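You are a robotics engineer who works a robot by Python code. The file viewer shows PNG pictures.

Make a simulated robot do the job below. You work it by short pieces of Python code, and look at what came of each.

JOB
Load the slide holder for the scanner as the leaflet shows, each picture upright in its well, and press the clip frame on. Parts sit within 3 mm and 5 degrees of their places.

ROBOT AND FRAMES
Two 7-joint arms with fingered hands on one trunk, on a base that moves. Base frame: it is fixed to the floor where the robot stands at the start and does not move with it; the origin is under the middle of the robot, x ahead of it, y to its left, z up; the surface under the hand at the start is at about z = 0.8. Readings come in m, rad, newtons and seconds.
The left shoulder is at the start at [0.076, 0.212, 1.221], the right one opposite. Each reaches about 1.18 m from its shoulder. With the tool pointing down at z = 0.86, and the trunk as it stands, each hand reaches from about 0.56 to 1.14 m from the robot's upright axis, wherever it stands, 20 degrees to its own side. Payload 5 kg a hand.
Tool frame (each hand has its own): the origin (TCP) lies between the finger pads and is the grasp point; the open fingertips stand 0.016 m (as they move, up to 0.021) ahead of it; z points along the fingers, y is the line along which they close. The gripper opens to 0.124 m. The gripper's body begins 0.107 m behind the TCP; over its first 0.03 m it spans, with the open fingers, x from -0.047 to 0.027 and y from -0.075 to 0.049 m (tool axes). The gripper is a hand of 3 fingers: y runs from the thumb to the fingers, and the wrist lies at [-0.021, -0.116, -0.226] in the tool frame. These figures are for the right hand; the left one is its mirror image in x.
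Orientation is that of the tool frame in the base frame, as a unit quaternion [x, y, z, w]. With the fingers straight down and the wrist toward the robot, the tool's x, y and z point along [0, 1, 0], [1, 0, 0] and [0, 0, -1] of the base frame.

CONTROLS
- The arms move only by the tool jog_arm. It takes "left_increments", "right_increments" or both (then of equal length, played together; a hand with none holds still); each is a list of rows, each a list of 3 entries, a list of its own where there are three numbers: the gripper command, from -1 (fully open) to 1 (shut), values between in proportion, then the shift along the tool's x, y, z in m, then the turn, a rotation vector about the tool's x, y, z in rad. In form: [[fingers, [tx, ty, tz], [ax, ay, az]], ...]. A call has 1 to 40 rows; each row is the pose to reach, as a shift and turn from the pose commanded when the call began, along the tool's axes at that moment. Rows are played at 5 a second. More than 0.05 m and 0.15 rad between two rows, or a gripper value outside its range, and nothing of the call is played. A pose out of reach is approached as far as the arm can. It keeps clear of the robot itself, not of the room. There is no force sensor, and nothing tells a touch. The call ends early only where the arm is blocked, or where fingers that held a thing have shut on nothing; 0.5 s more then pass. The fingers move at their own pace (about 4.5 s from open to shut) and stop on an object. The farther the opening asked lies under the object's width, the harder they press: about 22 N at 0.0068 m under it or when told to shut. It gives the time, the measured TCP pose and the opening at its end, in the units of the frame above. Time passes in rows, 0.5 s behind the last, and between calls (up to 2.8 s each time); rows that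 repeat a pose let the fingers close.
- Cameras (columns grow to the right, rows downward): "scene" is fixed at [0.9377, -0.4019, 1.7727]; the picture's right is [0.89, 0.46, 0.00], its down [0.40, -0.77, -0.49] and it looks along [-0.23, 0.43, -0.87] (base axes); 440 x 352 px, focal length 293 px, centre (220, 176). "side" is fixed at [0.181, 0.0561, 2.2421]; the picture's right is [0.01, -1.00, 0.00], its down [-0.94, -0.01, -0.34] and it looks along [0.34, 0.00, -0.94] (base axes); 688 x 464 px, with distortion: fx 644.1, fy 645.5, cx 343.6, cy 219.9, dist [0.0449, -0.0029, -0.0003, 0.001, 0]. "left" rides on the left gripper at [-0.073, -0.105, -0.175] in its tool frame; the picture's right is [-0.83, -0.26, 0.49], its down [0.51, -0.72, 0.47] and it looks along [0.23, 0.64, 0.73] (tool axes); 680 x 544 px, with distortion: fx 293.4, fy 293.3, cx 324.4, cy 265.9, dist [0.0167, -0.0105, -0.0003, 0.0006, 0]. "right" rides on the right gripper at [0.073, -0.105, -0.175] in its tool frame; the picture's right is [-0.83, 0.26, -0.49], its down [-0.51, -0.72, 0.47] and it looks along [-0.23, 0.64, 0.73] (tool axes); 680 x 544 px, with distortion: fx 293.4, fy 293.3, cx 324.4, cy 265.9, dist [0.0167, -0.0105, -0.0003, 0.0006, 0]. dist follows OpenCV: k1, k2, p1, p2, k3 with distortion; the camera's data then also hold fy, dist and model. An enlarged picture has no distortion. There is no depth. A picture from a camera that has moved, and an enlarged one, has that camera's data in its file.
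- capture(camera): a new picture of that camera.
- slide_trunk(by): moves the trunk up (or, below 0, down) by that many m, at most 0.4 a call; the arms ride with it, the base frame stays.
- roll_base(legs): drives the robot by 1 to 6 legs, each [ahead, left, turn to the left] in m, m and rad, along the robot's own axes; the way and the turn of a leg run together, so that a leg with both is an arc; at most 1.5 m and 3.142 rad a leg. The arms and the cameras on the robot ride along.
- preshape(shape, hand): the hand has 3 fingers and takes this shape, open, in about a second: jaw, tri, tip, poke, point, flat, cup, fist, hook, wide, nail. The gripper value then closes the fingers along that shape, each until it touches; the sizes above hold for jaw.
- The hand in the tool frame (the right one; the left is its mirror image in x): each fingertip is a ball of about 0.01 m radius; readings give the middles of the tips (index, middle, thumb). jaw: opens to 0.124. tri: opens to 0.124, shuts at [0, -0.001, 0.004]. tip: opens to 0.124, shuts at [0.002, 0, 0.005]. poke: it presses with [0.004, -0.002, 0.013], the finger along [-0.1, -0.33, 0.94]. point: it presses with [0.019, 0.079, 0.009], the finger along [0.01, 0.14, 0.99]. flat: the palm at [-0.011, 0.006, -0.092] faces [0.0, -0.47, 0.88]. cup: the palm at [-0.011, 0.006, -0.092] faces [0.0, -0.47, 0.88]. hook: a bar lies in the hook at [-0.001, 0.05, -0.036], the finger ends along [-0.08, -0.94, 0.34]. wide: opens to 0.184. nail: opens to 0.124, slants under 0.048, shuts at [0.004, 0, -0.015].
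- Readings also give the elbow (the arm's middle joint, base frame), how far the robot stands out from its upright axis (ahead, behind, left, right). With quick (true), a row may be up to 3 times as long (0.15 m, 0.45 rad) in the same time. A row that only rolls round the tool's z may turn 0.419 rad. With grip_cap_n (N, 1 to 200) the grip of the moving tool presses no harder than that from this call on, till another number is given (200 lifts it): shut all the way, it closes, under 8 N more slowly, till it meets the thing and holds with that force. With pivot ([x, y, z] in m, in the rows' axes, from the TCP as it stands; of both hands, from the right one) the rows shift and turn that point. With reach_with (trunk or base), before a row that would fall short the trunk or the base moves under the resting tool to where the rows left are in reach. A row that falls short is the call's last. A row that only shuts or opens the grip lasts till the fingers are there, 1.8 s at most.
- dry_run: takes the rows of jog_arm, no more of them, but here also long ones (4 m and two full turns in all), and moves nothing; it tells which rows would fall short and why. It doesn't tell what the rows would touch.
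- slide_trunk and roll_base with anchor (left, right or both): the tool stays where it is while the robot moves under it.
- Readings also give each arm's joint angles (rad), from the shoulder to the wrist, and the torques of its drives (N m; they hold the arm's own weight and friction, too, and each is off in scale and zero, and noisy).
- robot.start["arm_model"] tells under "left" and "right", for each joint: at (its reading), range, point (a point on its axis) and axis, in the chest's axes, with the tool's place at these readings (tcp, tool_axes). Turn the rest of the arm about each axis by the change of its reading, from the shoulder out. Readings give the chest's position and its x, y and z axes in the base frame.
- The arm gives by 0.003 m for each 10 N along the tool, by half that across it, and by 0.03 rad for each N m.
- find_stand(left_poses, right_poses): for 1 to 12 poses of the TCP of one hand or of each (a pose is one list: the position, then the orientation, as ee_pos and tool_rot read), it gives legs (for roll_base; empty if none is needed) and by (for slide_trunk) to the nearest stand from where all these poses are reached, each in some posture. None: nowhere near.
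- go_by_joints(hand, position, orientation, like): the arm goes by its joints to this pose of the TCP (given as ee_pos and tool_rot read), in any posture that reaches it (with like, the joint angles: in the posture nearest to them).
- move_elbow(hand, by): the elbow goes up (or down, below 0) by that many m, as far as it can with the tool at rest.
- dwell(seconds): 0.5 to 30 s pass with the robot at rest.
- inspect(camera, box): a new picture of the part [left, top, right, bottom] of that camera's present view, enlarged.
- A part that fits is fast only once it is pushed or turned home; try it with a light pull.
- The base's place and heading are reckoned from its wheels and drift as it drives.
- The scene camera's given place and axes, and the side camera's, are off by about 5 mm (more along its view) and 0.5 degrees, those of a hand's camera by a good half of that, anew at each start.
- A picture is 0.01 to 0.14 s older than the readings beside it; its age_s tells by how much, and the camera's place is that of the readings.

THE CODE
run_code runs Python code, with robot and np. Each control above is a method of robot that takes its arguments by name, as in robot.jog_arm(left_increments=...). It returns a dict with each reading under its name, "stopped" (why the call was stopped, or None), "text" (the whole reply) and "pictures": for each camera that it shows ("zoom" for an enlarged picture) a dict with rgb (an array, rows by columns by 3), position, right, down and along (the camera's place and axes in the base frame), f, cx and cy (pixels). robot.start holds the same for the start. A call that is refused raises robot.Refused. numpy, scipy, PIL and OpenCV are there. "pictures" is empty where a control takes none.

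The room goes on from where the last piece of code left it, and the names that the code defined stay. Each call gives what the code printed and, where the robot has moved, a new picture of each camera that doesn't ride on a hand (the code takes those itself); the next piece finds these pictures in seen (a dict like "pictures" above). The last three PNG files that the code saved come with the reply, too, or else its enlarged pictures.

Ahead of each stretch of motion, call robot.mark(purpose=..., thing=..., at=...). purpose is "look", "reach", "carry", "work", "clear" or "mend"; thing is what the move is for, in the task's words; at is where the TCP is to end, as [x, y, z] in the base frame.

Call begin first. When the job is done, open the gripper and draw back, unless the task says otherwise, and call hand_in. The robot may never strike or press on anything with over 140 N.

Request:
begin()

```text
The code runs in /workdir/runs/start0.
time_s: 0.0
left_ee_pos: [0.6763, 0.4921, 1.035]
left_tool_rot: [0.707, 0.707, 0.0, -0.001]
left_width: 0.1236
left_shape: jaw
left_fingertips: [[-0.0092, 0.0711, 0.0037], [0.0167, 0.0712, 0.0052], [0.0003, -0.0718, 0.0022]]
left_joint angles: [0.967, 0.787, 0.18, 1.965, 0.827, -1.794, 0.161]
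left_joint torques: [29.1, 20.44, 10.2, 6.84, -0.1, 0.97, 0.2]
left_elbow: [0.2577, 0.5579, 0.9412]
right_ee_pos: [0.7316, -0.099, 1.1187]
right_tool_rot: [0.708, 0.707, 0.0, 0.0]
right_width: 0.1237
right_shape: jaw
right_fingertips: [[0.009, 0.0707, 0.0037], [-0.0156, 0.0726, 0.0048], [-0.0003, -0.0723, 0.0024]]
right_joint angles: [1.566, 0.452, -0.62, 1.988, 0.67, -2.011, 0.808]
right_joint torques: [37.55, 4.53, 13.06, 7.09, -0.96, 0.78, 0.71]
right_elbow: [0.4724, -0.4036, 1.0362]
trunk travel left (down, up): [-0.416, 0.148]
robot x, y, heading: [-0.0029, -0.0042, 0.0]
stands out: [0.828, 0.265, 0.642, 0.492]
chest position: [0.0576, -0.001, 1.2305]
chest axes: [[0.8782, 0.0, -0.4784], [0.0, 1.0, 0.0], [0.4784, 0.0, 0.8782]]
at 0 s; pictures: scene, side
```

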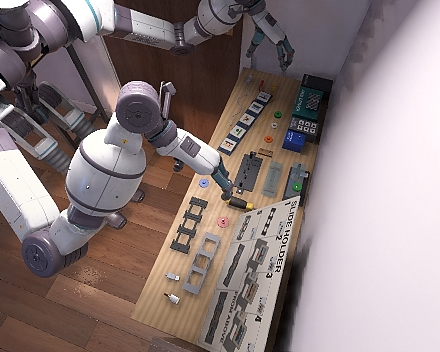

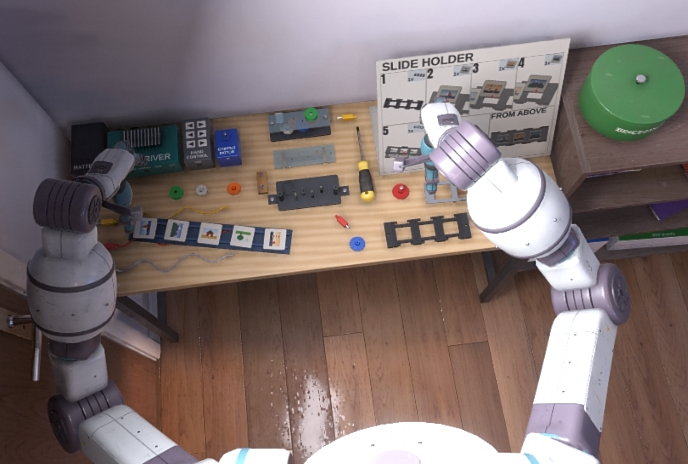

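```python
from PIL import Image
def save(p,name):
    Image.fromarray(p['rgb']).save(name)
def zoom(cam,box,name):
    r=robot.inspect(camera=cam,box=box)
    p=r['pictures']['zoom']; save(p,name); print(name,p['rgb'].shape,{k:v for k,v in p.items() if k!='rgb'}); return p
z1=zoom('side',[370,30,580,180],'a.png')
z2=zoom('scene',[195,190,305,352],'b.png')
z3=zoom('side',[120,200,305,270],'c.png')
print(robot.start['arm_model'])
for k,p in robot.start['pictures'].items(): print(k,{a:b for a,b in p.items() if a!='rgb'})
```

```text
a.png (459, 688, 3) {'position': array([0.181 , 0.0561, 2.2421]), 'right': array([ 0.0138, -0.9999,  0.    ]), 'down': array([-0.9395, -0.013 , -0.3423]), 'along': array([ 0.3422,  0.0047, -0.9396]), 'f': 1980.5, 'cx': -57.3, 'cy': 580.2, 'age_s': 0.063}
b.png (352, 440, 3) {'position': array([ 0.9377, -0.4019,  1.7727]), 'right': array([0.8876, 0.4606, 0.    ]), 'down': array([ 0.4017, -0.7741, -0.4893]), 'along': array([-0.2253,  0.4343, -0.8721]), 'f': 637.4, 'cx': 154.8, 'cy': -30.4, 'age_s': 0.102}
c.png (459, 688, 3) {'position': array([0.181 , 0.0561, 2.2421]), 'right': array([ 0.0138, -0.9999,  0.    ]), 'down': array([-0.9395, -0.013 , -0.3423]), 'along': array([ 0.3422,  0.0047, -0.9396]), 'f': 2407.8, 'cx': 832.2, 'cy': 173.1, 'age_s': 0.063}
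{'left': {'at': [0.96674, 0.78784, 0.18047, 1.96472, 0.82781, -1.7942, 0.15987], 'range': [[-1.15192, 2.96706], [-0.40143, 2.56563], [-2.56563, 2.56563], [0.03491, 2.51327], [-2.86234, 2.86234], [-2.00713, 2.00713], [-3.00197, 3.00197]], 'point': [[0.02, 0.1279, 0.0], [0.02, 0.2117, 0.0], [0.1033, 0.3135, -0.0575], [0.314, 0.5554, -0.16], [0.3673, 0.5587, -0.0243], [0.4262, 0.5121, 0.2664], [0.4763, 0.5121, 0.2437]], 'axis': [[0.0, -1.0, 0.0], [0.568, 0.0, 0.8231], [-0.5805, -0.7089, 0.4006], [0.676, -0.6938, -0.2483], [-0.1964, 0.1552, -0.9682], [-0.0658, -0.9873, -0.1449], [-0.9105, 0.0, 0.4135]], 'slides': [False, False, False, False, False, False, False], 'tcp': [0.6358, 0.4908, 0.1238], 'tool_axes': [[0.0, 1.0, 0.0], [0.8782, 0.0, 0.4783], [0.4783, 0.0, -0.8782]]}, 'right': {'at': [1.56539, 0.45256, -0.61942, 1.98828, 0.67003, -2.0101, 0.80826], 'range': [[-1.15192, 2.96706], [-0.40143, 2.56563], [-2.56563, 2.56563], [0.03491, 2.51327], [-2.86234, 2.86234], [-2.00713, 2.00713], [-3.00197, 3.00197]], 'point': [[0.02, -0.128, 0.0], [0.02, -0.2117, 0.0], [0.1491, -0.2745, -0.0007], [0.4595, -0.4021, 0.0269], [0.4746, -0.3164, 0.1438], [0.436, -0.1198, 0.3675], [0.4861, -0.1198, 0.3448]], 'axis': [[0.0, -1.0, 0.0], [-0.0054, 0.0, -1.0], [0.8994, -0.4372, -0.0049], [-0.3528, -0.7323, 0.5825], [-0.1286, 0.6546, 0.745], [0.2989, -0.6907, 0.6585], [0.9105, -0.0001, -0.4135]], 'slides': [False, False, False, False, False, False, False], 'tcp': [0.6455, -0.0985, 0.2249], 'tool_axes': [[0.0001, 1.0, -0.0001], [0.8782, 0.0, 0.4783], [0.4783, -0.0002, -0.8782]]}}
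scene {'position': array([ 0.9377, -0.4019,  1.7727]), 'right': array([0.8876, 0.4606, 0.    ]), 'down': array([ 0.4017, -0.7741, -0.4893]), 'along': array([-0.2253,  0.4343, -0.8721]), 'f': 293.3, 'cx': 220.0, 'cy': 176.0, 'age_s': 0.102}
right {'position': array([ 0.6274, -0.0253,  1.2948]), 'right': array([ 0.2617, -0.8295,  0.4933]), 'down': array([-0.7218, -0.5075, -0.4706]), 'along': array([ 0.6407, -0.2329, -0.7316]), 'f': 293.4, 'cx': 324.4, 'cy': 265.9, 'fy': 293.3, 'dist': array([ 0.0167, -0.0105, -0.0003,  0.0006,  0.    ]), 'model': 'radial', 'age_s': 0.025}
left {'position': array([0.57  , 0.4181, 1.2111]), 'right': array([-0.2615, -0.8304, -0.492 ]), 'down': array([-0.7208,  0.507 , -0.4727]), 'along': array([ 0.642 ,  0.2309, -0.7311]), 'f': 293.4, 'cx': 324.4, 'cy': 265.9, 'fy': 293.3, 'dist': array([ 0.0167, -0.0105, -0.0003,  0.0006,  0.    ]), 'model': 'radial', 'age_s': 0.04}
side {'position': array([0.181 , 0.0561, 2.2421]), 'right': array([ 0.0138, -0.9999,  0.    ]), 'down': array([-0.9395, -0.013 , -0.3423]), 'along': array([ 0.3422,  0.0047, -0.9396]), 'f': 644.1, 'cx': 343.6, 'cy': 219.9, 'fy': 645.5, 'dist': array([ 0.0449, -0.0029, -0.0003,  0.001 ,  0.    ]), 'model': 'radial', 'age_s': 0.063}
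at 0 s; pictures: a.png, b.png, c.png
```

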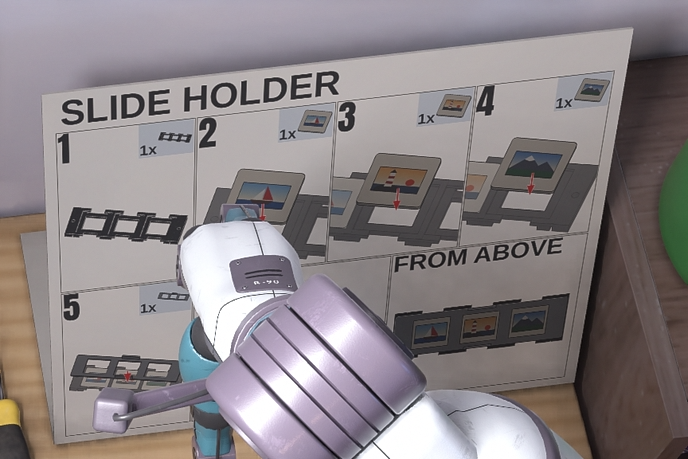

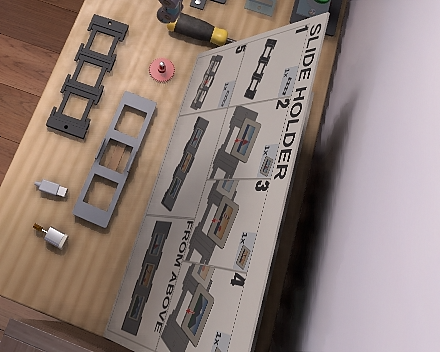

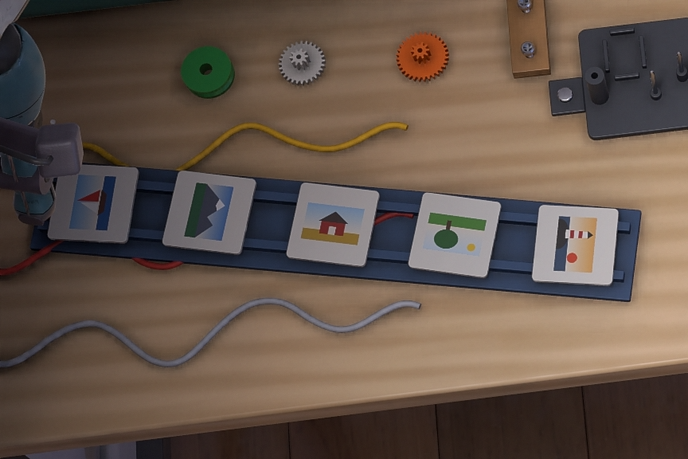

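```python
def cap(cam,name):
    p=robot.capture(camera=cam)['pictures'][cam]; save(p,name); return p
pr=cap('right','a.png'); pl=cap('left','b.png')
z=zoom('side',[375,170,485,260],'c.png')
```

```text
c.png (459, 688, 3) {'position': array([0.181 , 0.0561, 2.2421]), 'right': array([ 0.0138, -0.9999,  0.    ]), 'down': array([-0.9395, -0.013 , -0.3423]), 'along': array([ 0.3422,  0.0047, -0.9396]), 'f': 3292.2, 'cx': -96.8, 'cy': 254.3, 'age_s': 0.063}
at 0 s; pictures: a.png, b.png, c.png
```

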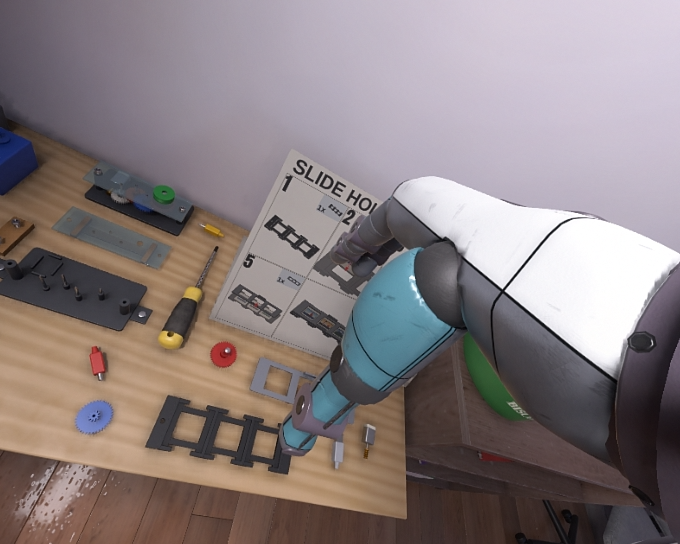

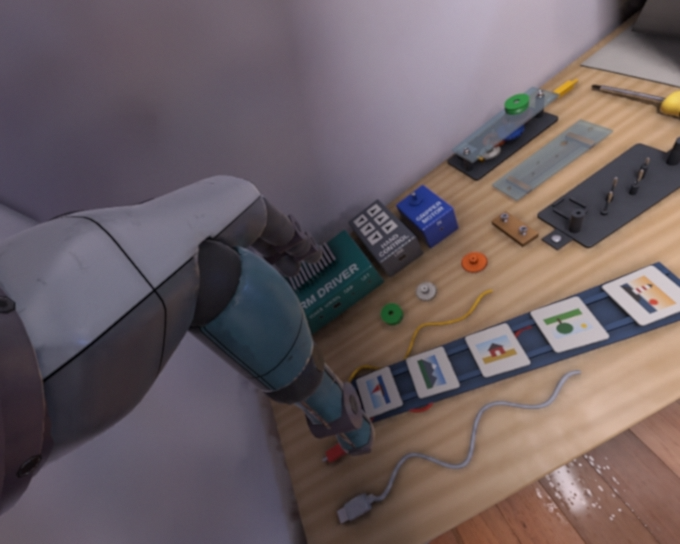

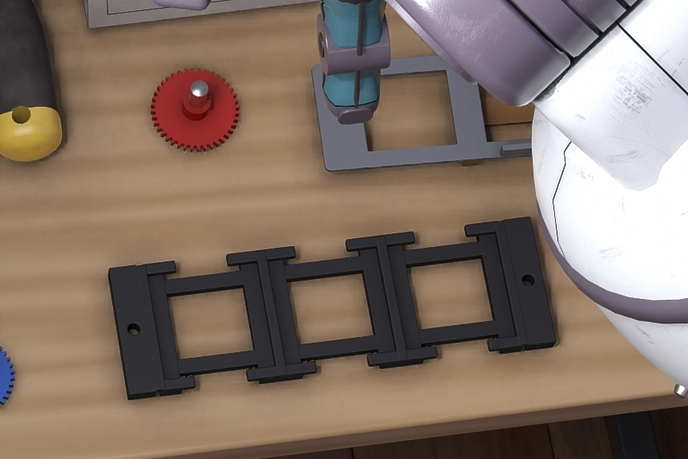

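```python
z=zoom('right',[205,240,355,360],'a.png')
z=zoom('scene',[160,190,235,300],'b.png')
z=zoom('side',[480,100,570,160],'c.png')
```

```text
a.png (545, 680, 3) {'position': array([ 0.6274, -0.0253,  1.2948]), 'right': array([ 0.2617, -0.8295,  0.4933]), 'down': array([-0.7218, -0.5075, -0.4706]), 'along': array([ 0.6407, -0.2329, -0.7316]), 'f': 1332.6, 'cx': 541.1, 'cy': 117.9, 'age_s': 0.025}
b.png (352, 440, 3) {'position': array([ 0.9377, -0.4019,  1.7727]), 'right': array([0.8876, 0.4606, 0.    ]), 'down': array([ 0.4017, -0.7741, -0.4893]), 'along': array([-0.2253,  0.4343, -0.8721]), 'f': 938.7, 'cx': 292.0, 'cy': -44.8, 'age_s': 0.102}
c.png (459, 688, 3) {'position': array([0.181 , 0.0561, 2.2421]), 'right': array([ 0.0138, -0.9999,  0.    ]), 'down': array([-0.9395, -0.013 , -0.3423]), 'along': array([ 0.3422,  0.0047, -0.9396]), 'f': 4942.9, 'cx': -1039.9, 'cy': 914.0, 'age_s': 0.063}
at 0 s; pictures: a.png, b.png, c.png
```

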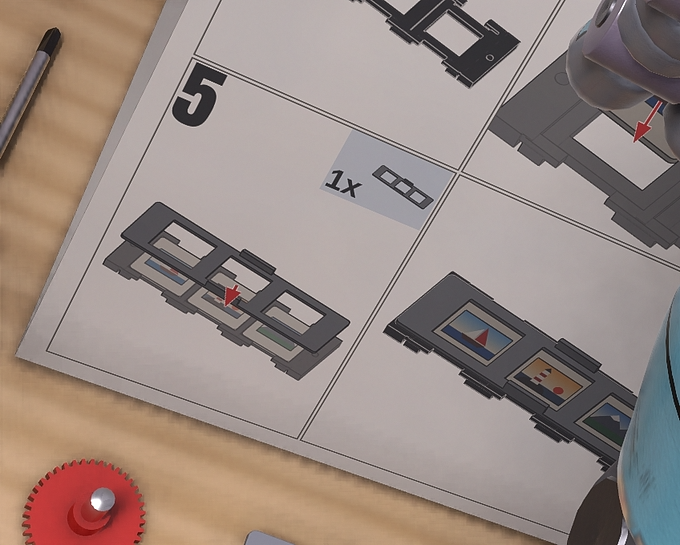

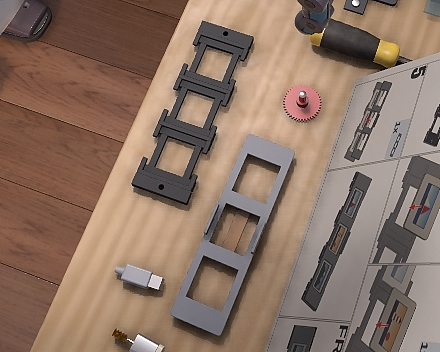

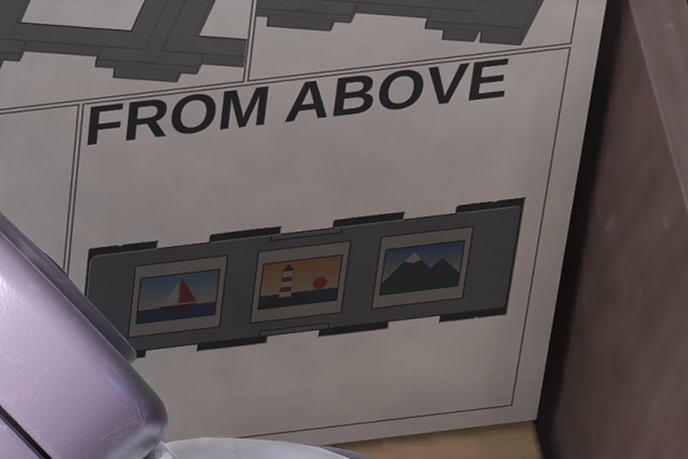

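```python
z=zoom('right',[255,195,335,270],'a.png')
z=zoom('side',[378,85,430,120],'b.png')
z=zoom('right',[135,375,305,490],'c.png')
```

```text
a.png (545, 680, 3) {'position': array([ 0.6274, -0.0253,  1.2948]), 'right': array([ 0.2617, -0.8295,  0.4933]), 'down': array([-0.7218, -0.5075, -0.4706]), 'along': array([ 0.6407, -0.2329, -0.7316]), 'f': 2133.5, 'cx': 553.7, 'cy': 515.1, 'age_s': 0.025}
b.png (459, 688, 3) {'position': array([0.181 , 0.0561, 2.2421]), 'right': array([ 0.0138, -0.9999,  0.    ]), 'down': array([-0.9395, -0.013 , -0.3423]), 'along': array([ 0.3422,  0.0047, -0.9396]), 'f': 8490.8, 'cx': -450.1, 'cy': 1769.8, 'age_s': 0.063}
c.png (545, 680, 3) {'position': array([ 0.6274, -0.0253,  1.2948]), 'right': array([ 0.2617, -0.8295,  0.4933]), 'down': array([-0.7218, -0.5075, -0.4706]), 'along': array([ 0.6407, -0.2329, -0.7316]), 'f': 1178.7, 'cx': 757.7, 'cy': -394.0, 'age_s': 0.025}
at 0 s; pictures: a.png, b.png, c.png
```

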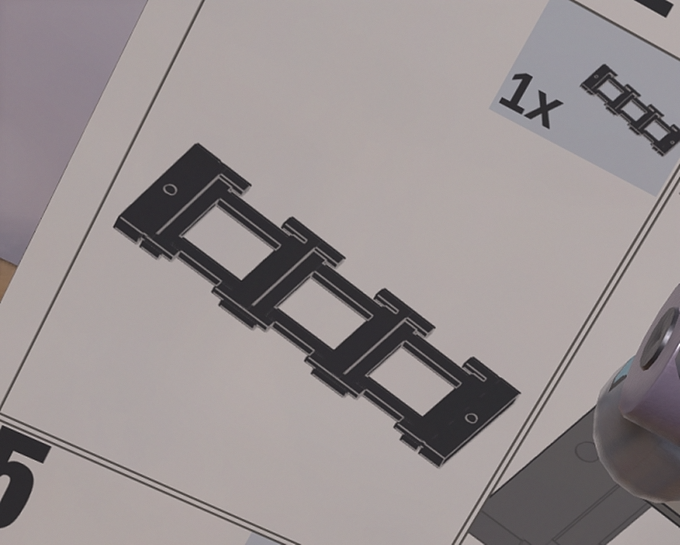

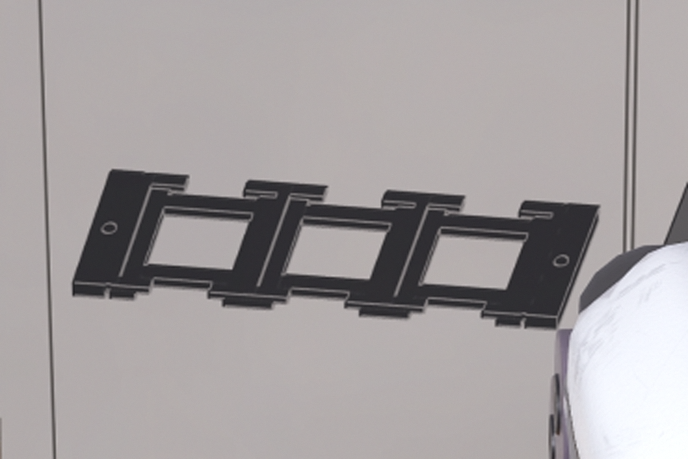

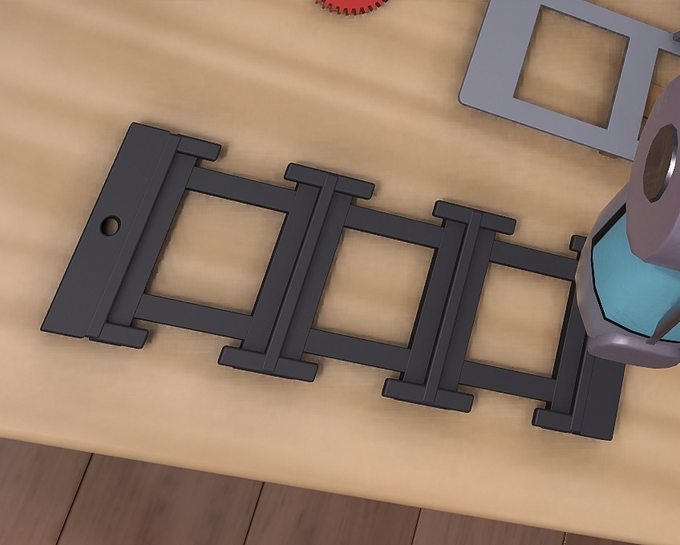

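```python
z=zoom('side',[125,205,225,255],'a.png')
z=zoom('side',[205,210,305,260],'b.png')
z=zoom('left',[340,310,540,440],'c.png')
```

```text
a.png (459, 688, 3) {'position': array([0.181 , 0.0561, 2.2421]), 'right': array([ 0.0138, -0.9999,  0.    ]), 'down': array([-0.9395, -0.013 , -0.3423]), 'along': array([ 0.3422,  0.0047, -0.9396]), 'f': 4462.5, 'cx': 1508.5, 'cy': 159.4, 'age_s': 0.063}
b.png (459, 688, 3) {'position': array([0.181 , 0.0561, 2.2421]), 'right': array([ 0.0138, -0.9999,  0.    ]), 'down': array([-0.9395, -0.013 , -0.3423]), 'along': array([ 0.3422,  0.0047, -0.9396]), 'f': 4439.8, 'cx': 954.0, 'cy': 125.4, 'age_s': 0.063}
c.png (545, 680, 3) {'position': array([0.57  , 0.4181, 1.2111]), 'right': array([-0.2615, -0.8304, -0.492 ]), 'down': array([-0.7208,  0.507 , -0.4727]), 'along': array([ 0.642 ,  0.2309, -0.7311]), 'f': 1004.9, 'cx': -53.2, 'cy': -99.8, 'age_s': 0.04}
at 0 s; pictures: a.png, b.png, c.png
```

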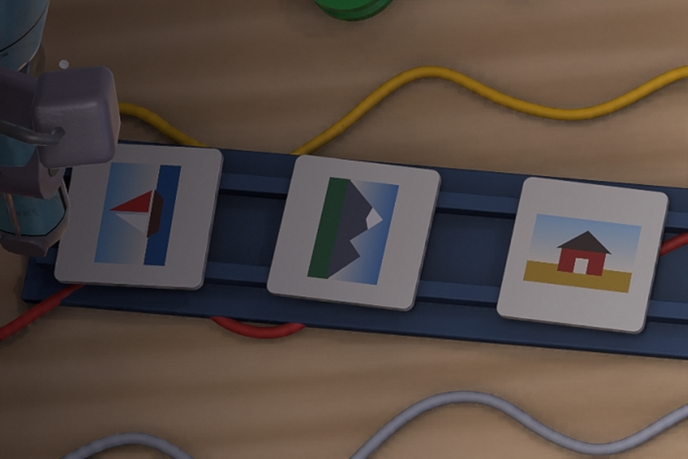

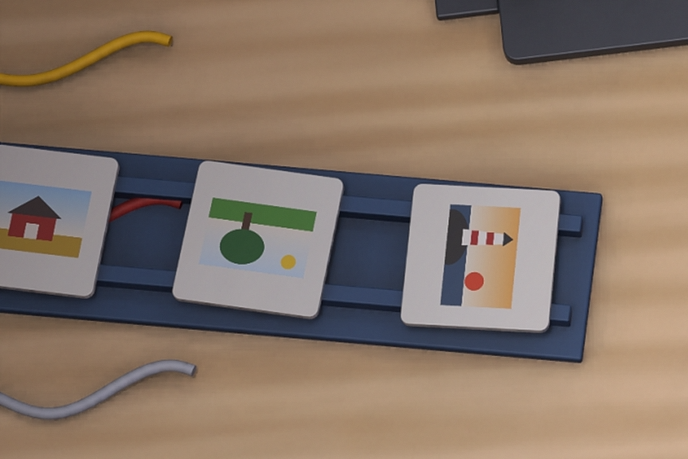

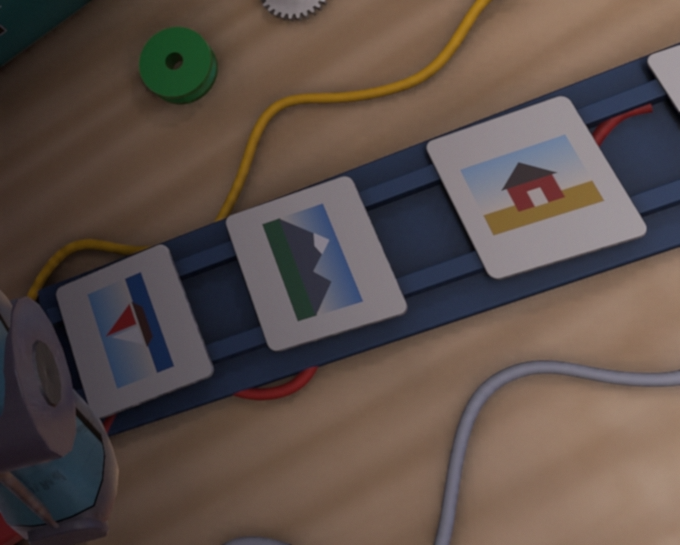

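```python
import cv2
from scipy.spatial.transform import Rotation as Rot
def camR(p): return np.array([p['right'],p['down'],p['along']]).T
def proj(p,X):
    X=np.atleast_2d(X); c=(X-p['position'])@camR(p)
    x=c[:,0]/c[:,2]; y=c[:,1]/c[:,2]
    if p.get('dist') is not None:
        k1,k2,p1,p2,k3=p['dist']; r2=x*x+y*y; s=1+k1*r2+k2*r2*r2+k3*r2**3
        x,y=x*s+2*p1*x*y+p2*(r2+2*x*x), y*s+p1*(r2+2*y*y)+2*p2*x*y
    return np.c_[p['f']*x+p['cx'],p.get('fy',p['f'])*y+p['cy']]
def ray(p,uv):
    uv=np.atleast_2d(np.array(uv,float))
    K=np.array([[p['f'],0,p['cx']],[0,p.get('fy',p['f']),p['cy']],[0,0,1.]])
    d=p.get('dist'); 
    n=cv2.undistortPoints(uv.reshape(-1,1,2),K,np.zeros(5) if d is None else np.array(d)).reshape(-1,2)
    r=np.c_[n,np.ones(len(n))]@camR(p).T
    return r/np.linalg.norm(r,axis=1)[:,None]
def onz(p,uv,z):
    r=ray(p,uv); t=(z-p['position'][2])/r[:,2]; return p['position']+r*t[:,None]
def tri(obs):
    A=np.zeros((3,3));b=np.zeros(3)
    for p,uv in obs:
        r=ray(p,uv)[0]; M=np.eye(3)-np.outer(r,r); A+=M; b+=M@p['position']
    X=np.linalg.solve(A,b)
    return X,[np.linalg.norm(np.cross(X-p['position'],ray(p,uv)[0])) for p,uv in obs]
def ortho(p,x0,x1,y0,y1,z,res):
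    xs=np.arange(x1,x0,-res); ys=np.arange(y1,y0,-res)
    X,Y=np.meshgrid(xs,ys,indexing='ij')
    uv=proj(p,np.c_[X.ravel(),Y.ravel(),np.full(X.size,z)]).astype(np.float32)
    return cv2.remap(p['rgb'],uv[:,0].reshape(X.shape),uv[:,1].reshape(X.shape),cv2.INTER_CUBIC)
np.set_printoptions(precision=4,suppress=True,linewidth=160)
S0=robot.start['pictures']
im=ortho(S0['side'],0.0,1.1,-0.7,0.9,0.8,0.0015).copy()
for x in np.arange(0,1.11,0.1):
    cv2.line(im,(0,int((1.1-x)/.0015)),(im.shape[1],int((1.1-x)/.0015)),(255,255,0),1); cv2.putText(im,'%.1f'%x,(0,int((1.1-x)/.0015)-2),0,0.4,(255,0,0))
for y in np.arange(-0.7,0.91,0.1):
    cv2.line(im,(int((0.9-y)/.0015),0),(int((0.9-y)/.0015),im.shape[0]),(255,255,0),1); cv2.putText(im,'%.1f'%y,(int((0.9-y)/.0015),12),0,0.4,(255,0,0))
Image.fromarray(im).save('a.png')
Image.fromarray(S0['scene']['rgb']).resize((1100,880),Image.LANCZOS).save('b.png')
z=zoom('side',[0,40,240,420],'c.png')
```

```text
c.png (459, 688, 3) {'position': array([0.181 , 0.0561, 2.2421]), 'right': array([ 0.0138, -0.9999,  0.    ]), 'down': array([-0.9395, -0.013 , -0.3423]), 'along': array([ 0.3422,  0.0047, -0.9396]), 'f': 782.8, 'cx': 444.4, 'cy': 217.1, 'age_s': 0.063}
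at 0 s; pictures: a.png, b.png, c.png
```

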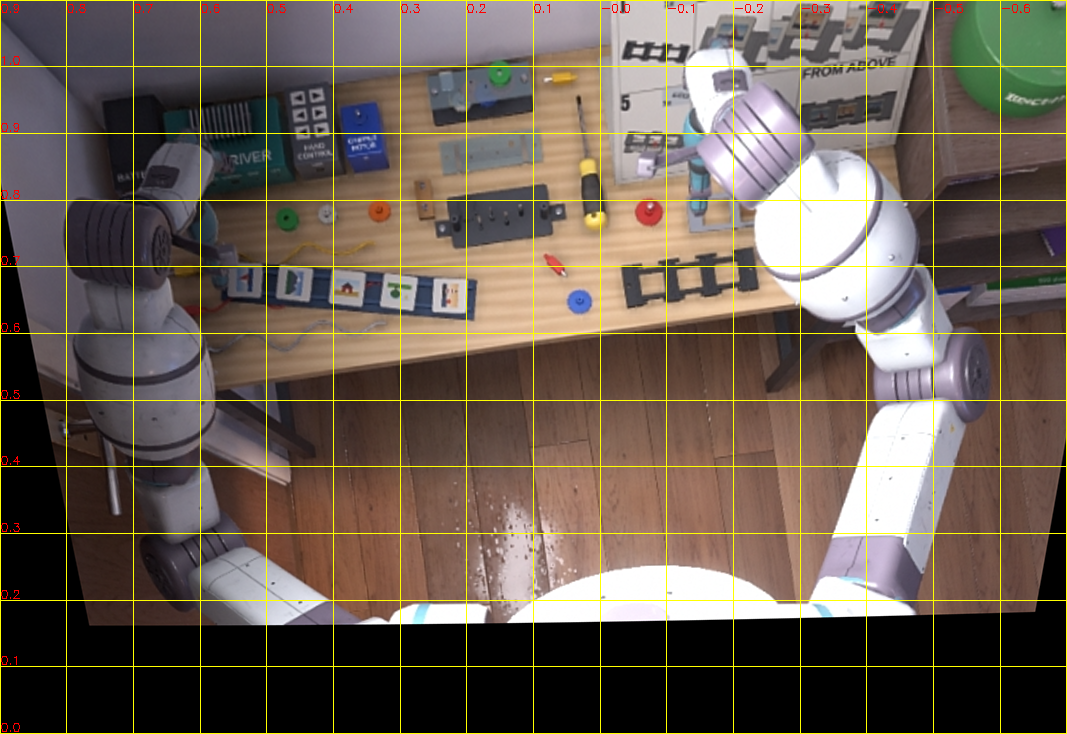

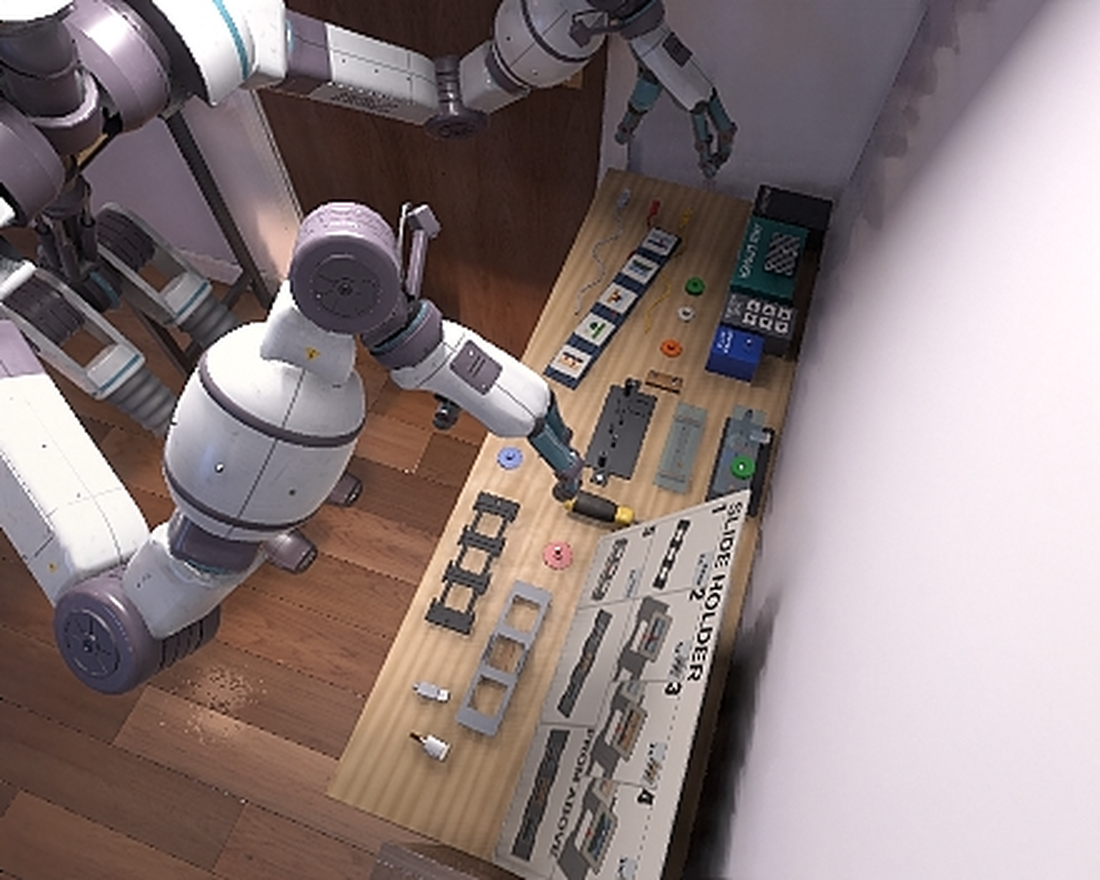

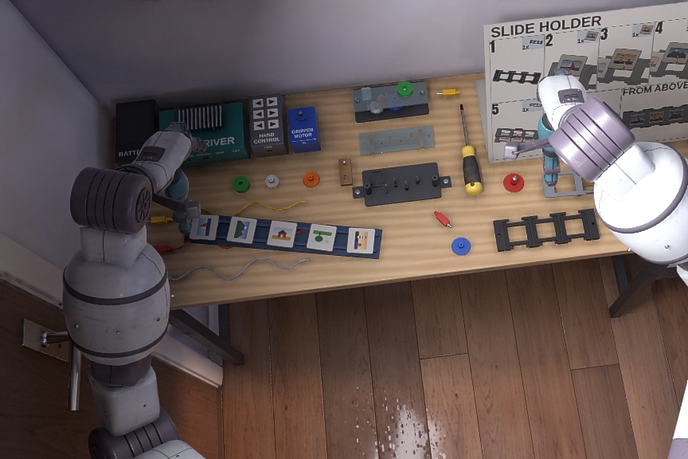

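```python
state=dict(robot.start)
def Z(cam,box,name=None):
    r=robot.inspect(camera=cam,box=[float(b) for b in box])
    p=r['pictures']['zoom']; p['cam']=cam
    if cam in('left','right'):
        p['tp']=np.array(state[cam+'_ee_pos']); p['tq']=np.array(state[cam+'_tool_rot'])
    if name: save(p,name)
    return p
print(robot.inspect(camera='left',box=[0,0,100,100]).keys(), robot.start.keys())
print(robot.start['left_ee_pos'],robot.start['left_tool_rot'])
h_side=Z('side',[378,197,478,263],'a.png')
h_scene=Z('scene',[155,193,225,253],'b.png')
h_right=Z('right',[140,385,260,480],'c.png')
```

```text
dict_keys(['stopped', 'text', '5.23 times; it has an f, cx and cy of its own', 'pictures']) dict_keys(['stopped', 'text', 'time_s', 'left_ee_pos', 'left_tool_rot', 'left_width', 'left_shape', 'left_fingertips', 'left_joint angles', 'left_joint torques', 'left_elbow', 'right_ee_pos', 'right_tool_rot', 'right_width', 'right_shape', 'right_fingertips', 'right_joint angles', 'right_joint torques', 'right_elbow', 'trunk travel left (down, up)', 'robot x, y, heading', 'stands out', 'chest position', 'chest axes', 'pictures', 'arm_model'])
[0.6763, 0.4921, 1.035] [0.707, 0.707, 0.0, -0.001]
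at 0 s; pictures: a.png, b.png, c.png
```

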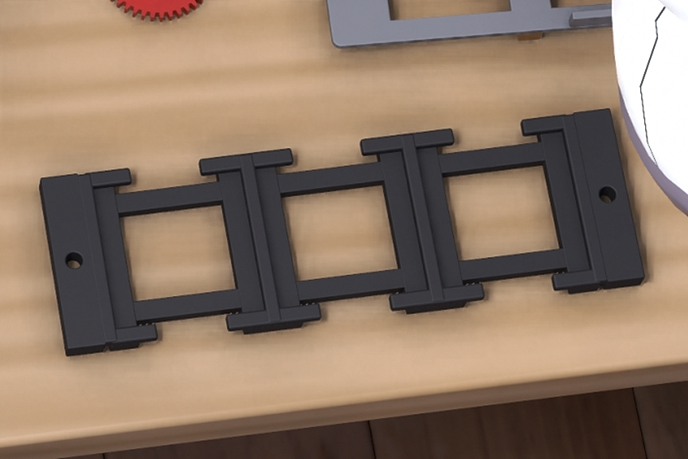

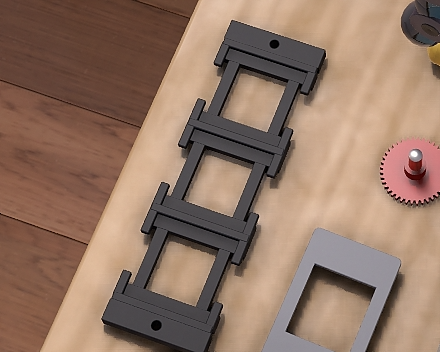

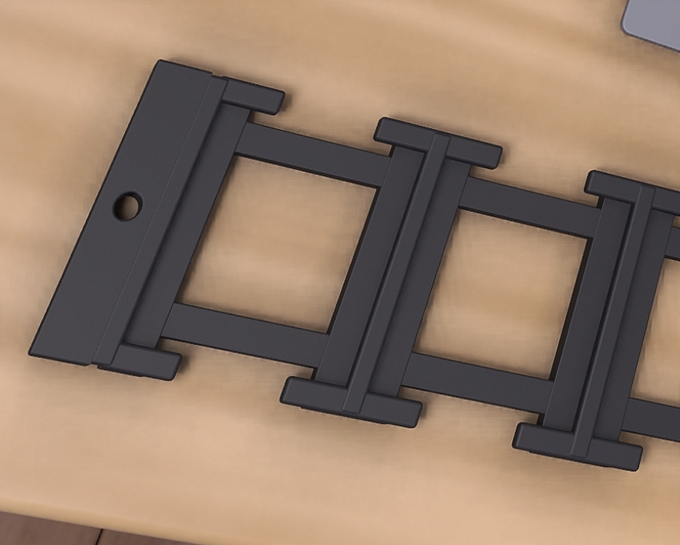

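```python
def show(p,name,box=None,s=2,g=1.0,pts=None,lines=None,grid=0):
    im=p['rgb'] if isinstance(p,dict) else p
    im=(255*(im/255.)**g).astype(np.uint8)
    if box is None: box=[0,0,im.shape[1],im.shape[0]]
    im=cv2.resize(im[box[1]:box[3],box[0]:box[2]],None,fx=s,fy=s,interpolation=cv2.INTER_CUBIC)
    f=lambda u:(int(round(((u[0]-box[0]+.5)*s-.5)*16)),int(round(((u[1]-box[1]+.5)*s-.5)*16)))
    if pts is not None:
        for u in pts: cv2.circle(im,f(u),3*16,(255,0,0),1,cv2.LINE_AA,4)
    if lines is not None:
        for l in lines:
            for a,b in zip(l[:-1],l[1:]): cv2.line(im,f(a),f(b),(0,255,0),1,cv2.LINE_AA,4)
    Image.fromarray(im).save(name)
print(tri([(h_side,(73.5,260.5)),(h_scene,(274.5,44)),(h_right,(127,205.5))]))
print(tri([(h_side,(607,194.5)),(h_scene,(156.5,325.5))]))
for p,uv in [(h_side,(73.5,260.5)),(h_scene,(274.5,44)),(h_right,(127,205.5)),(h_side,(607,194.5)),(h_scene,(156.5,325.5))]: print(onz(p,uv,0.81))
show(h_side,'a.png',[20,90,360,370],4,0.55)
show(h_scene,'b.png',[90,10,340,352],4,0.55)
show(h_right,'c.png',[10,40,520,440],2.6,0.55)
```

```text
(array([ 0.6703, -0.0435,  0.8054]), [np.float64(0.0011499636612114388), np.float64(0.002475754097164653), np.float64(0.0033678505876038587)])
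(array([ 0.695 , -0.227 ,  0.8056]), [np.float64(0.0007751119345974674), np.float64(0.0007751119345976514)])
[[ 0.6675 -0.0429  0.81  ]]
[[ 0.6694 -0.0464  0.81  ]]
[[ 0.6731 -0.0422  0.81  ]]
[[ 0.6939 -0.2254  0.81  ]]
[[ 0.6957 -0.2284  0.81  ]]
at 0 s; pictures: a.png, b.png, c.png
```

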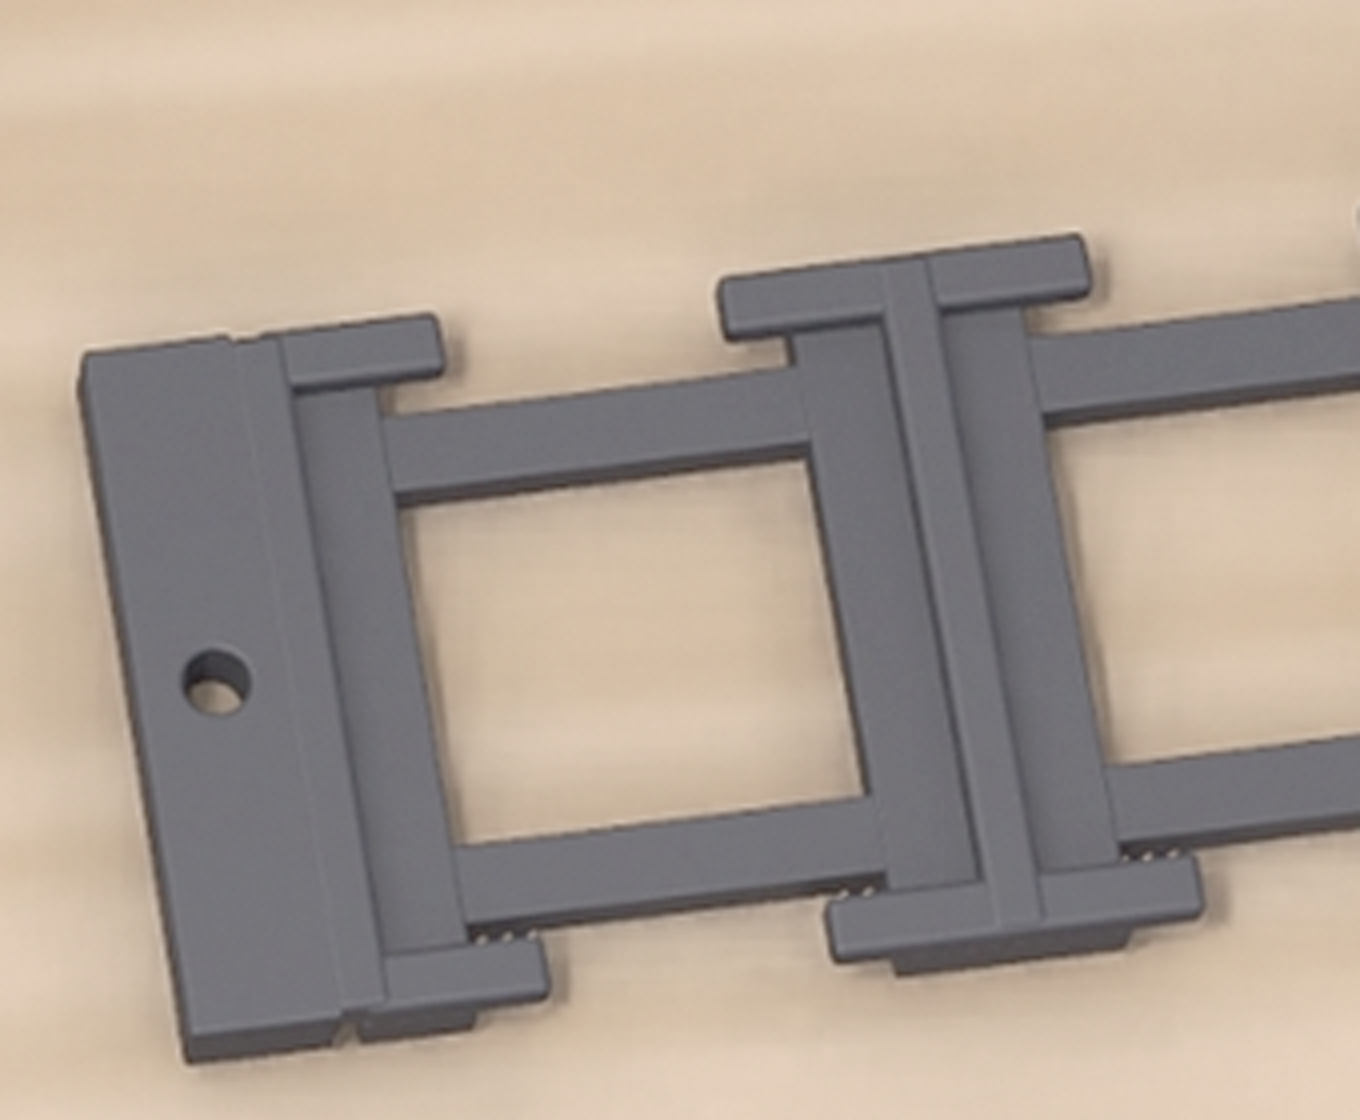

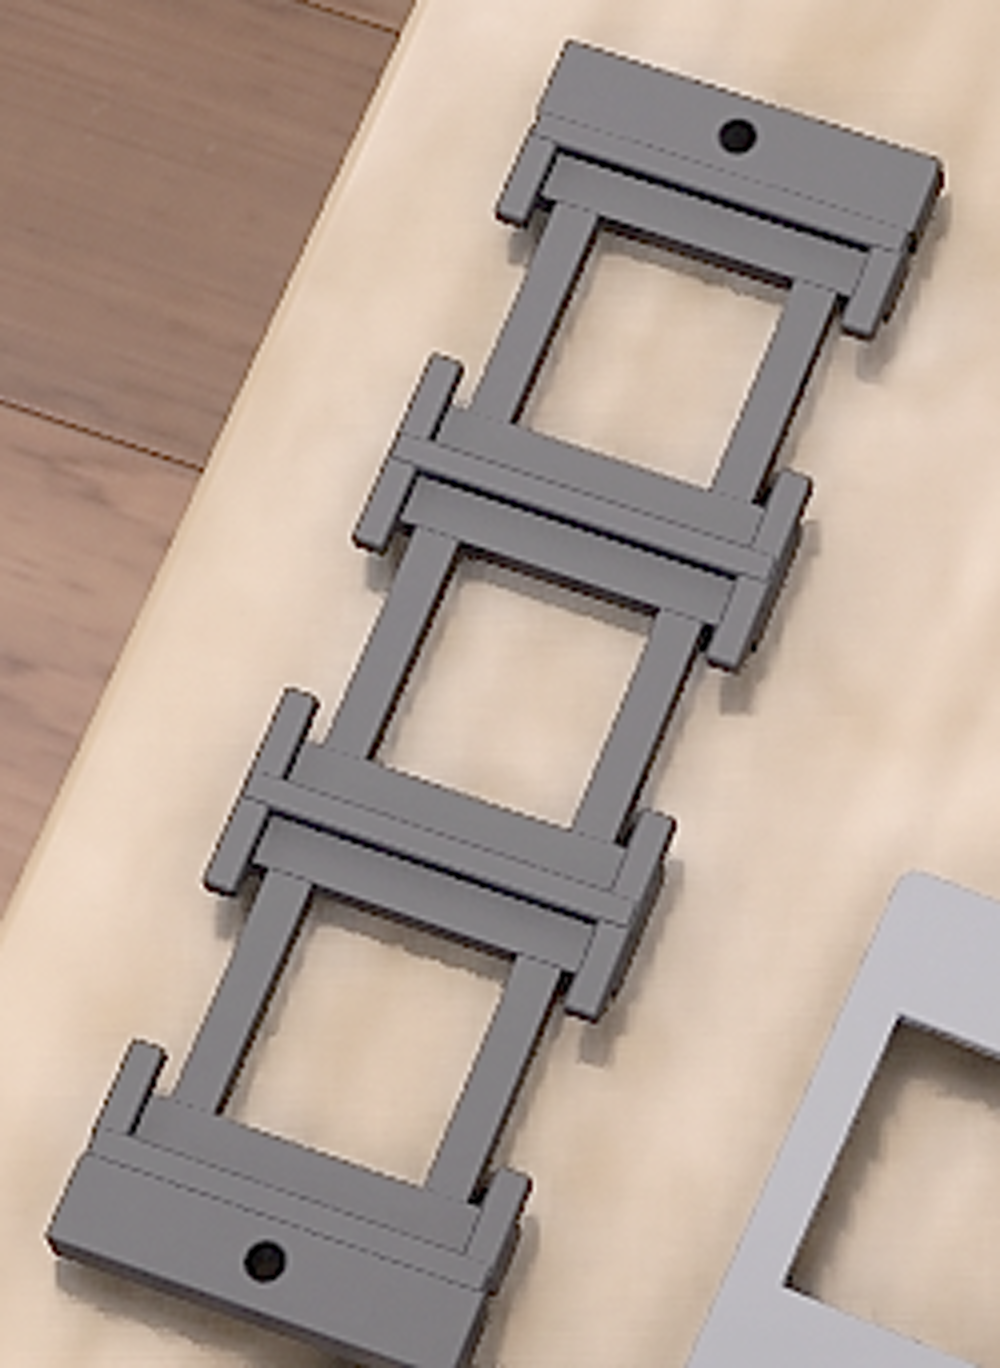

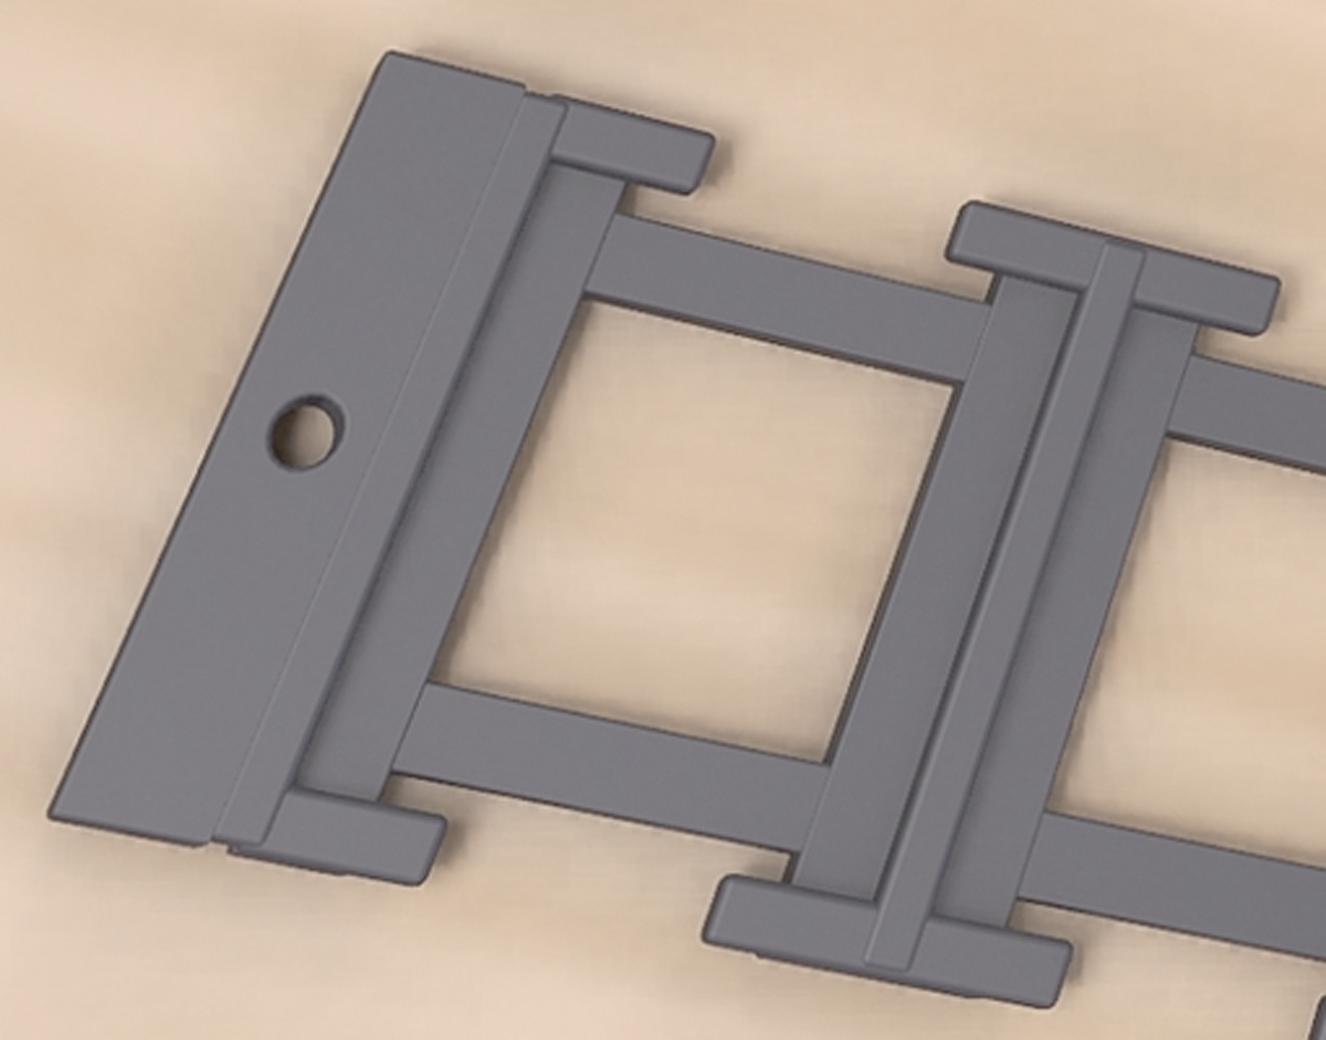

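```python
def un(u,box,s): return ((u[0]+.5)/s-.5+box[0],(u[1]+.5)/s-.5+box[1])
bR=[10,40,520,440]
P={k:onz(h_right,un(u,bR,2.6),0.8065)[0] for k,u in dict(fl=(549,156),fr=(1085,287),nr=(884,901),nl=(290,788),g1=(714,138),g2=(969,203),g3=(446,818),g4=(728,877),o1=(388,52),o2=(49,815),hole=(307,431),w2=(1124,297)).items()}
d=lambda a,b:round(1000*np.linalg.norm(P[a]-P[b]),2)
print(d('fl','fr'),d('nl','nr'),d('fl','nl'),d('fr','nr'),'gap',d('g1','g2'),d('g3','g4'),'w',d('o1','o2'),d('fr','w2'))
s_side=[Z('side',b) for b in ([125,200,225,266],[205,205,305,271])]
s_left=[Z('left',b) for b in ([345,335,465,431],[455,285,615,385],[580,245,680,345])]
s_scene=[Z('scene',b) for b in ([225,85,290,137],[205,110,270,162])]
show(s_scene[0],'a.png',s=3,g=0.7);show(s_scene[1],'b.png',s=3,g=0.7);show(s_left[2],'c.png',s=2,g=0.7)
```

```text
51.65 52.03 51.71 51.53 gap 24.84 24.85 w 61.95 3.94
at 0 s; pictures: a.png, b.png, c.png
```

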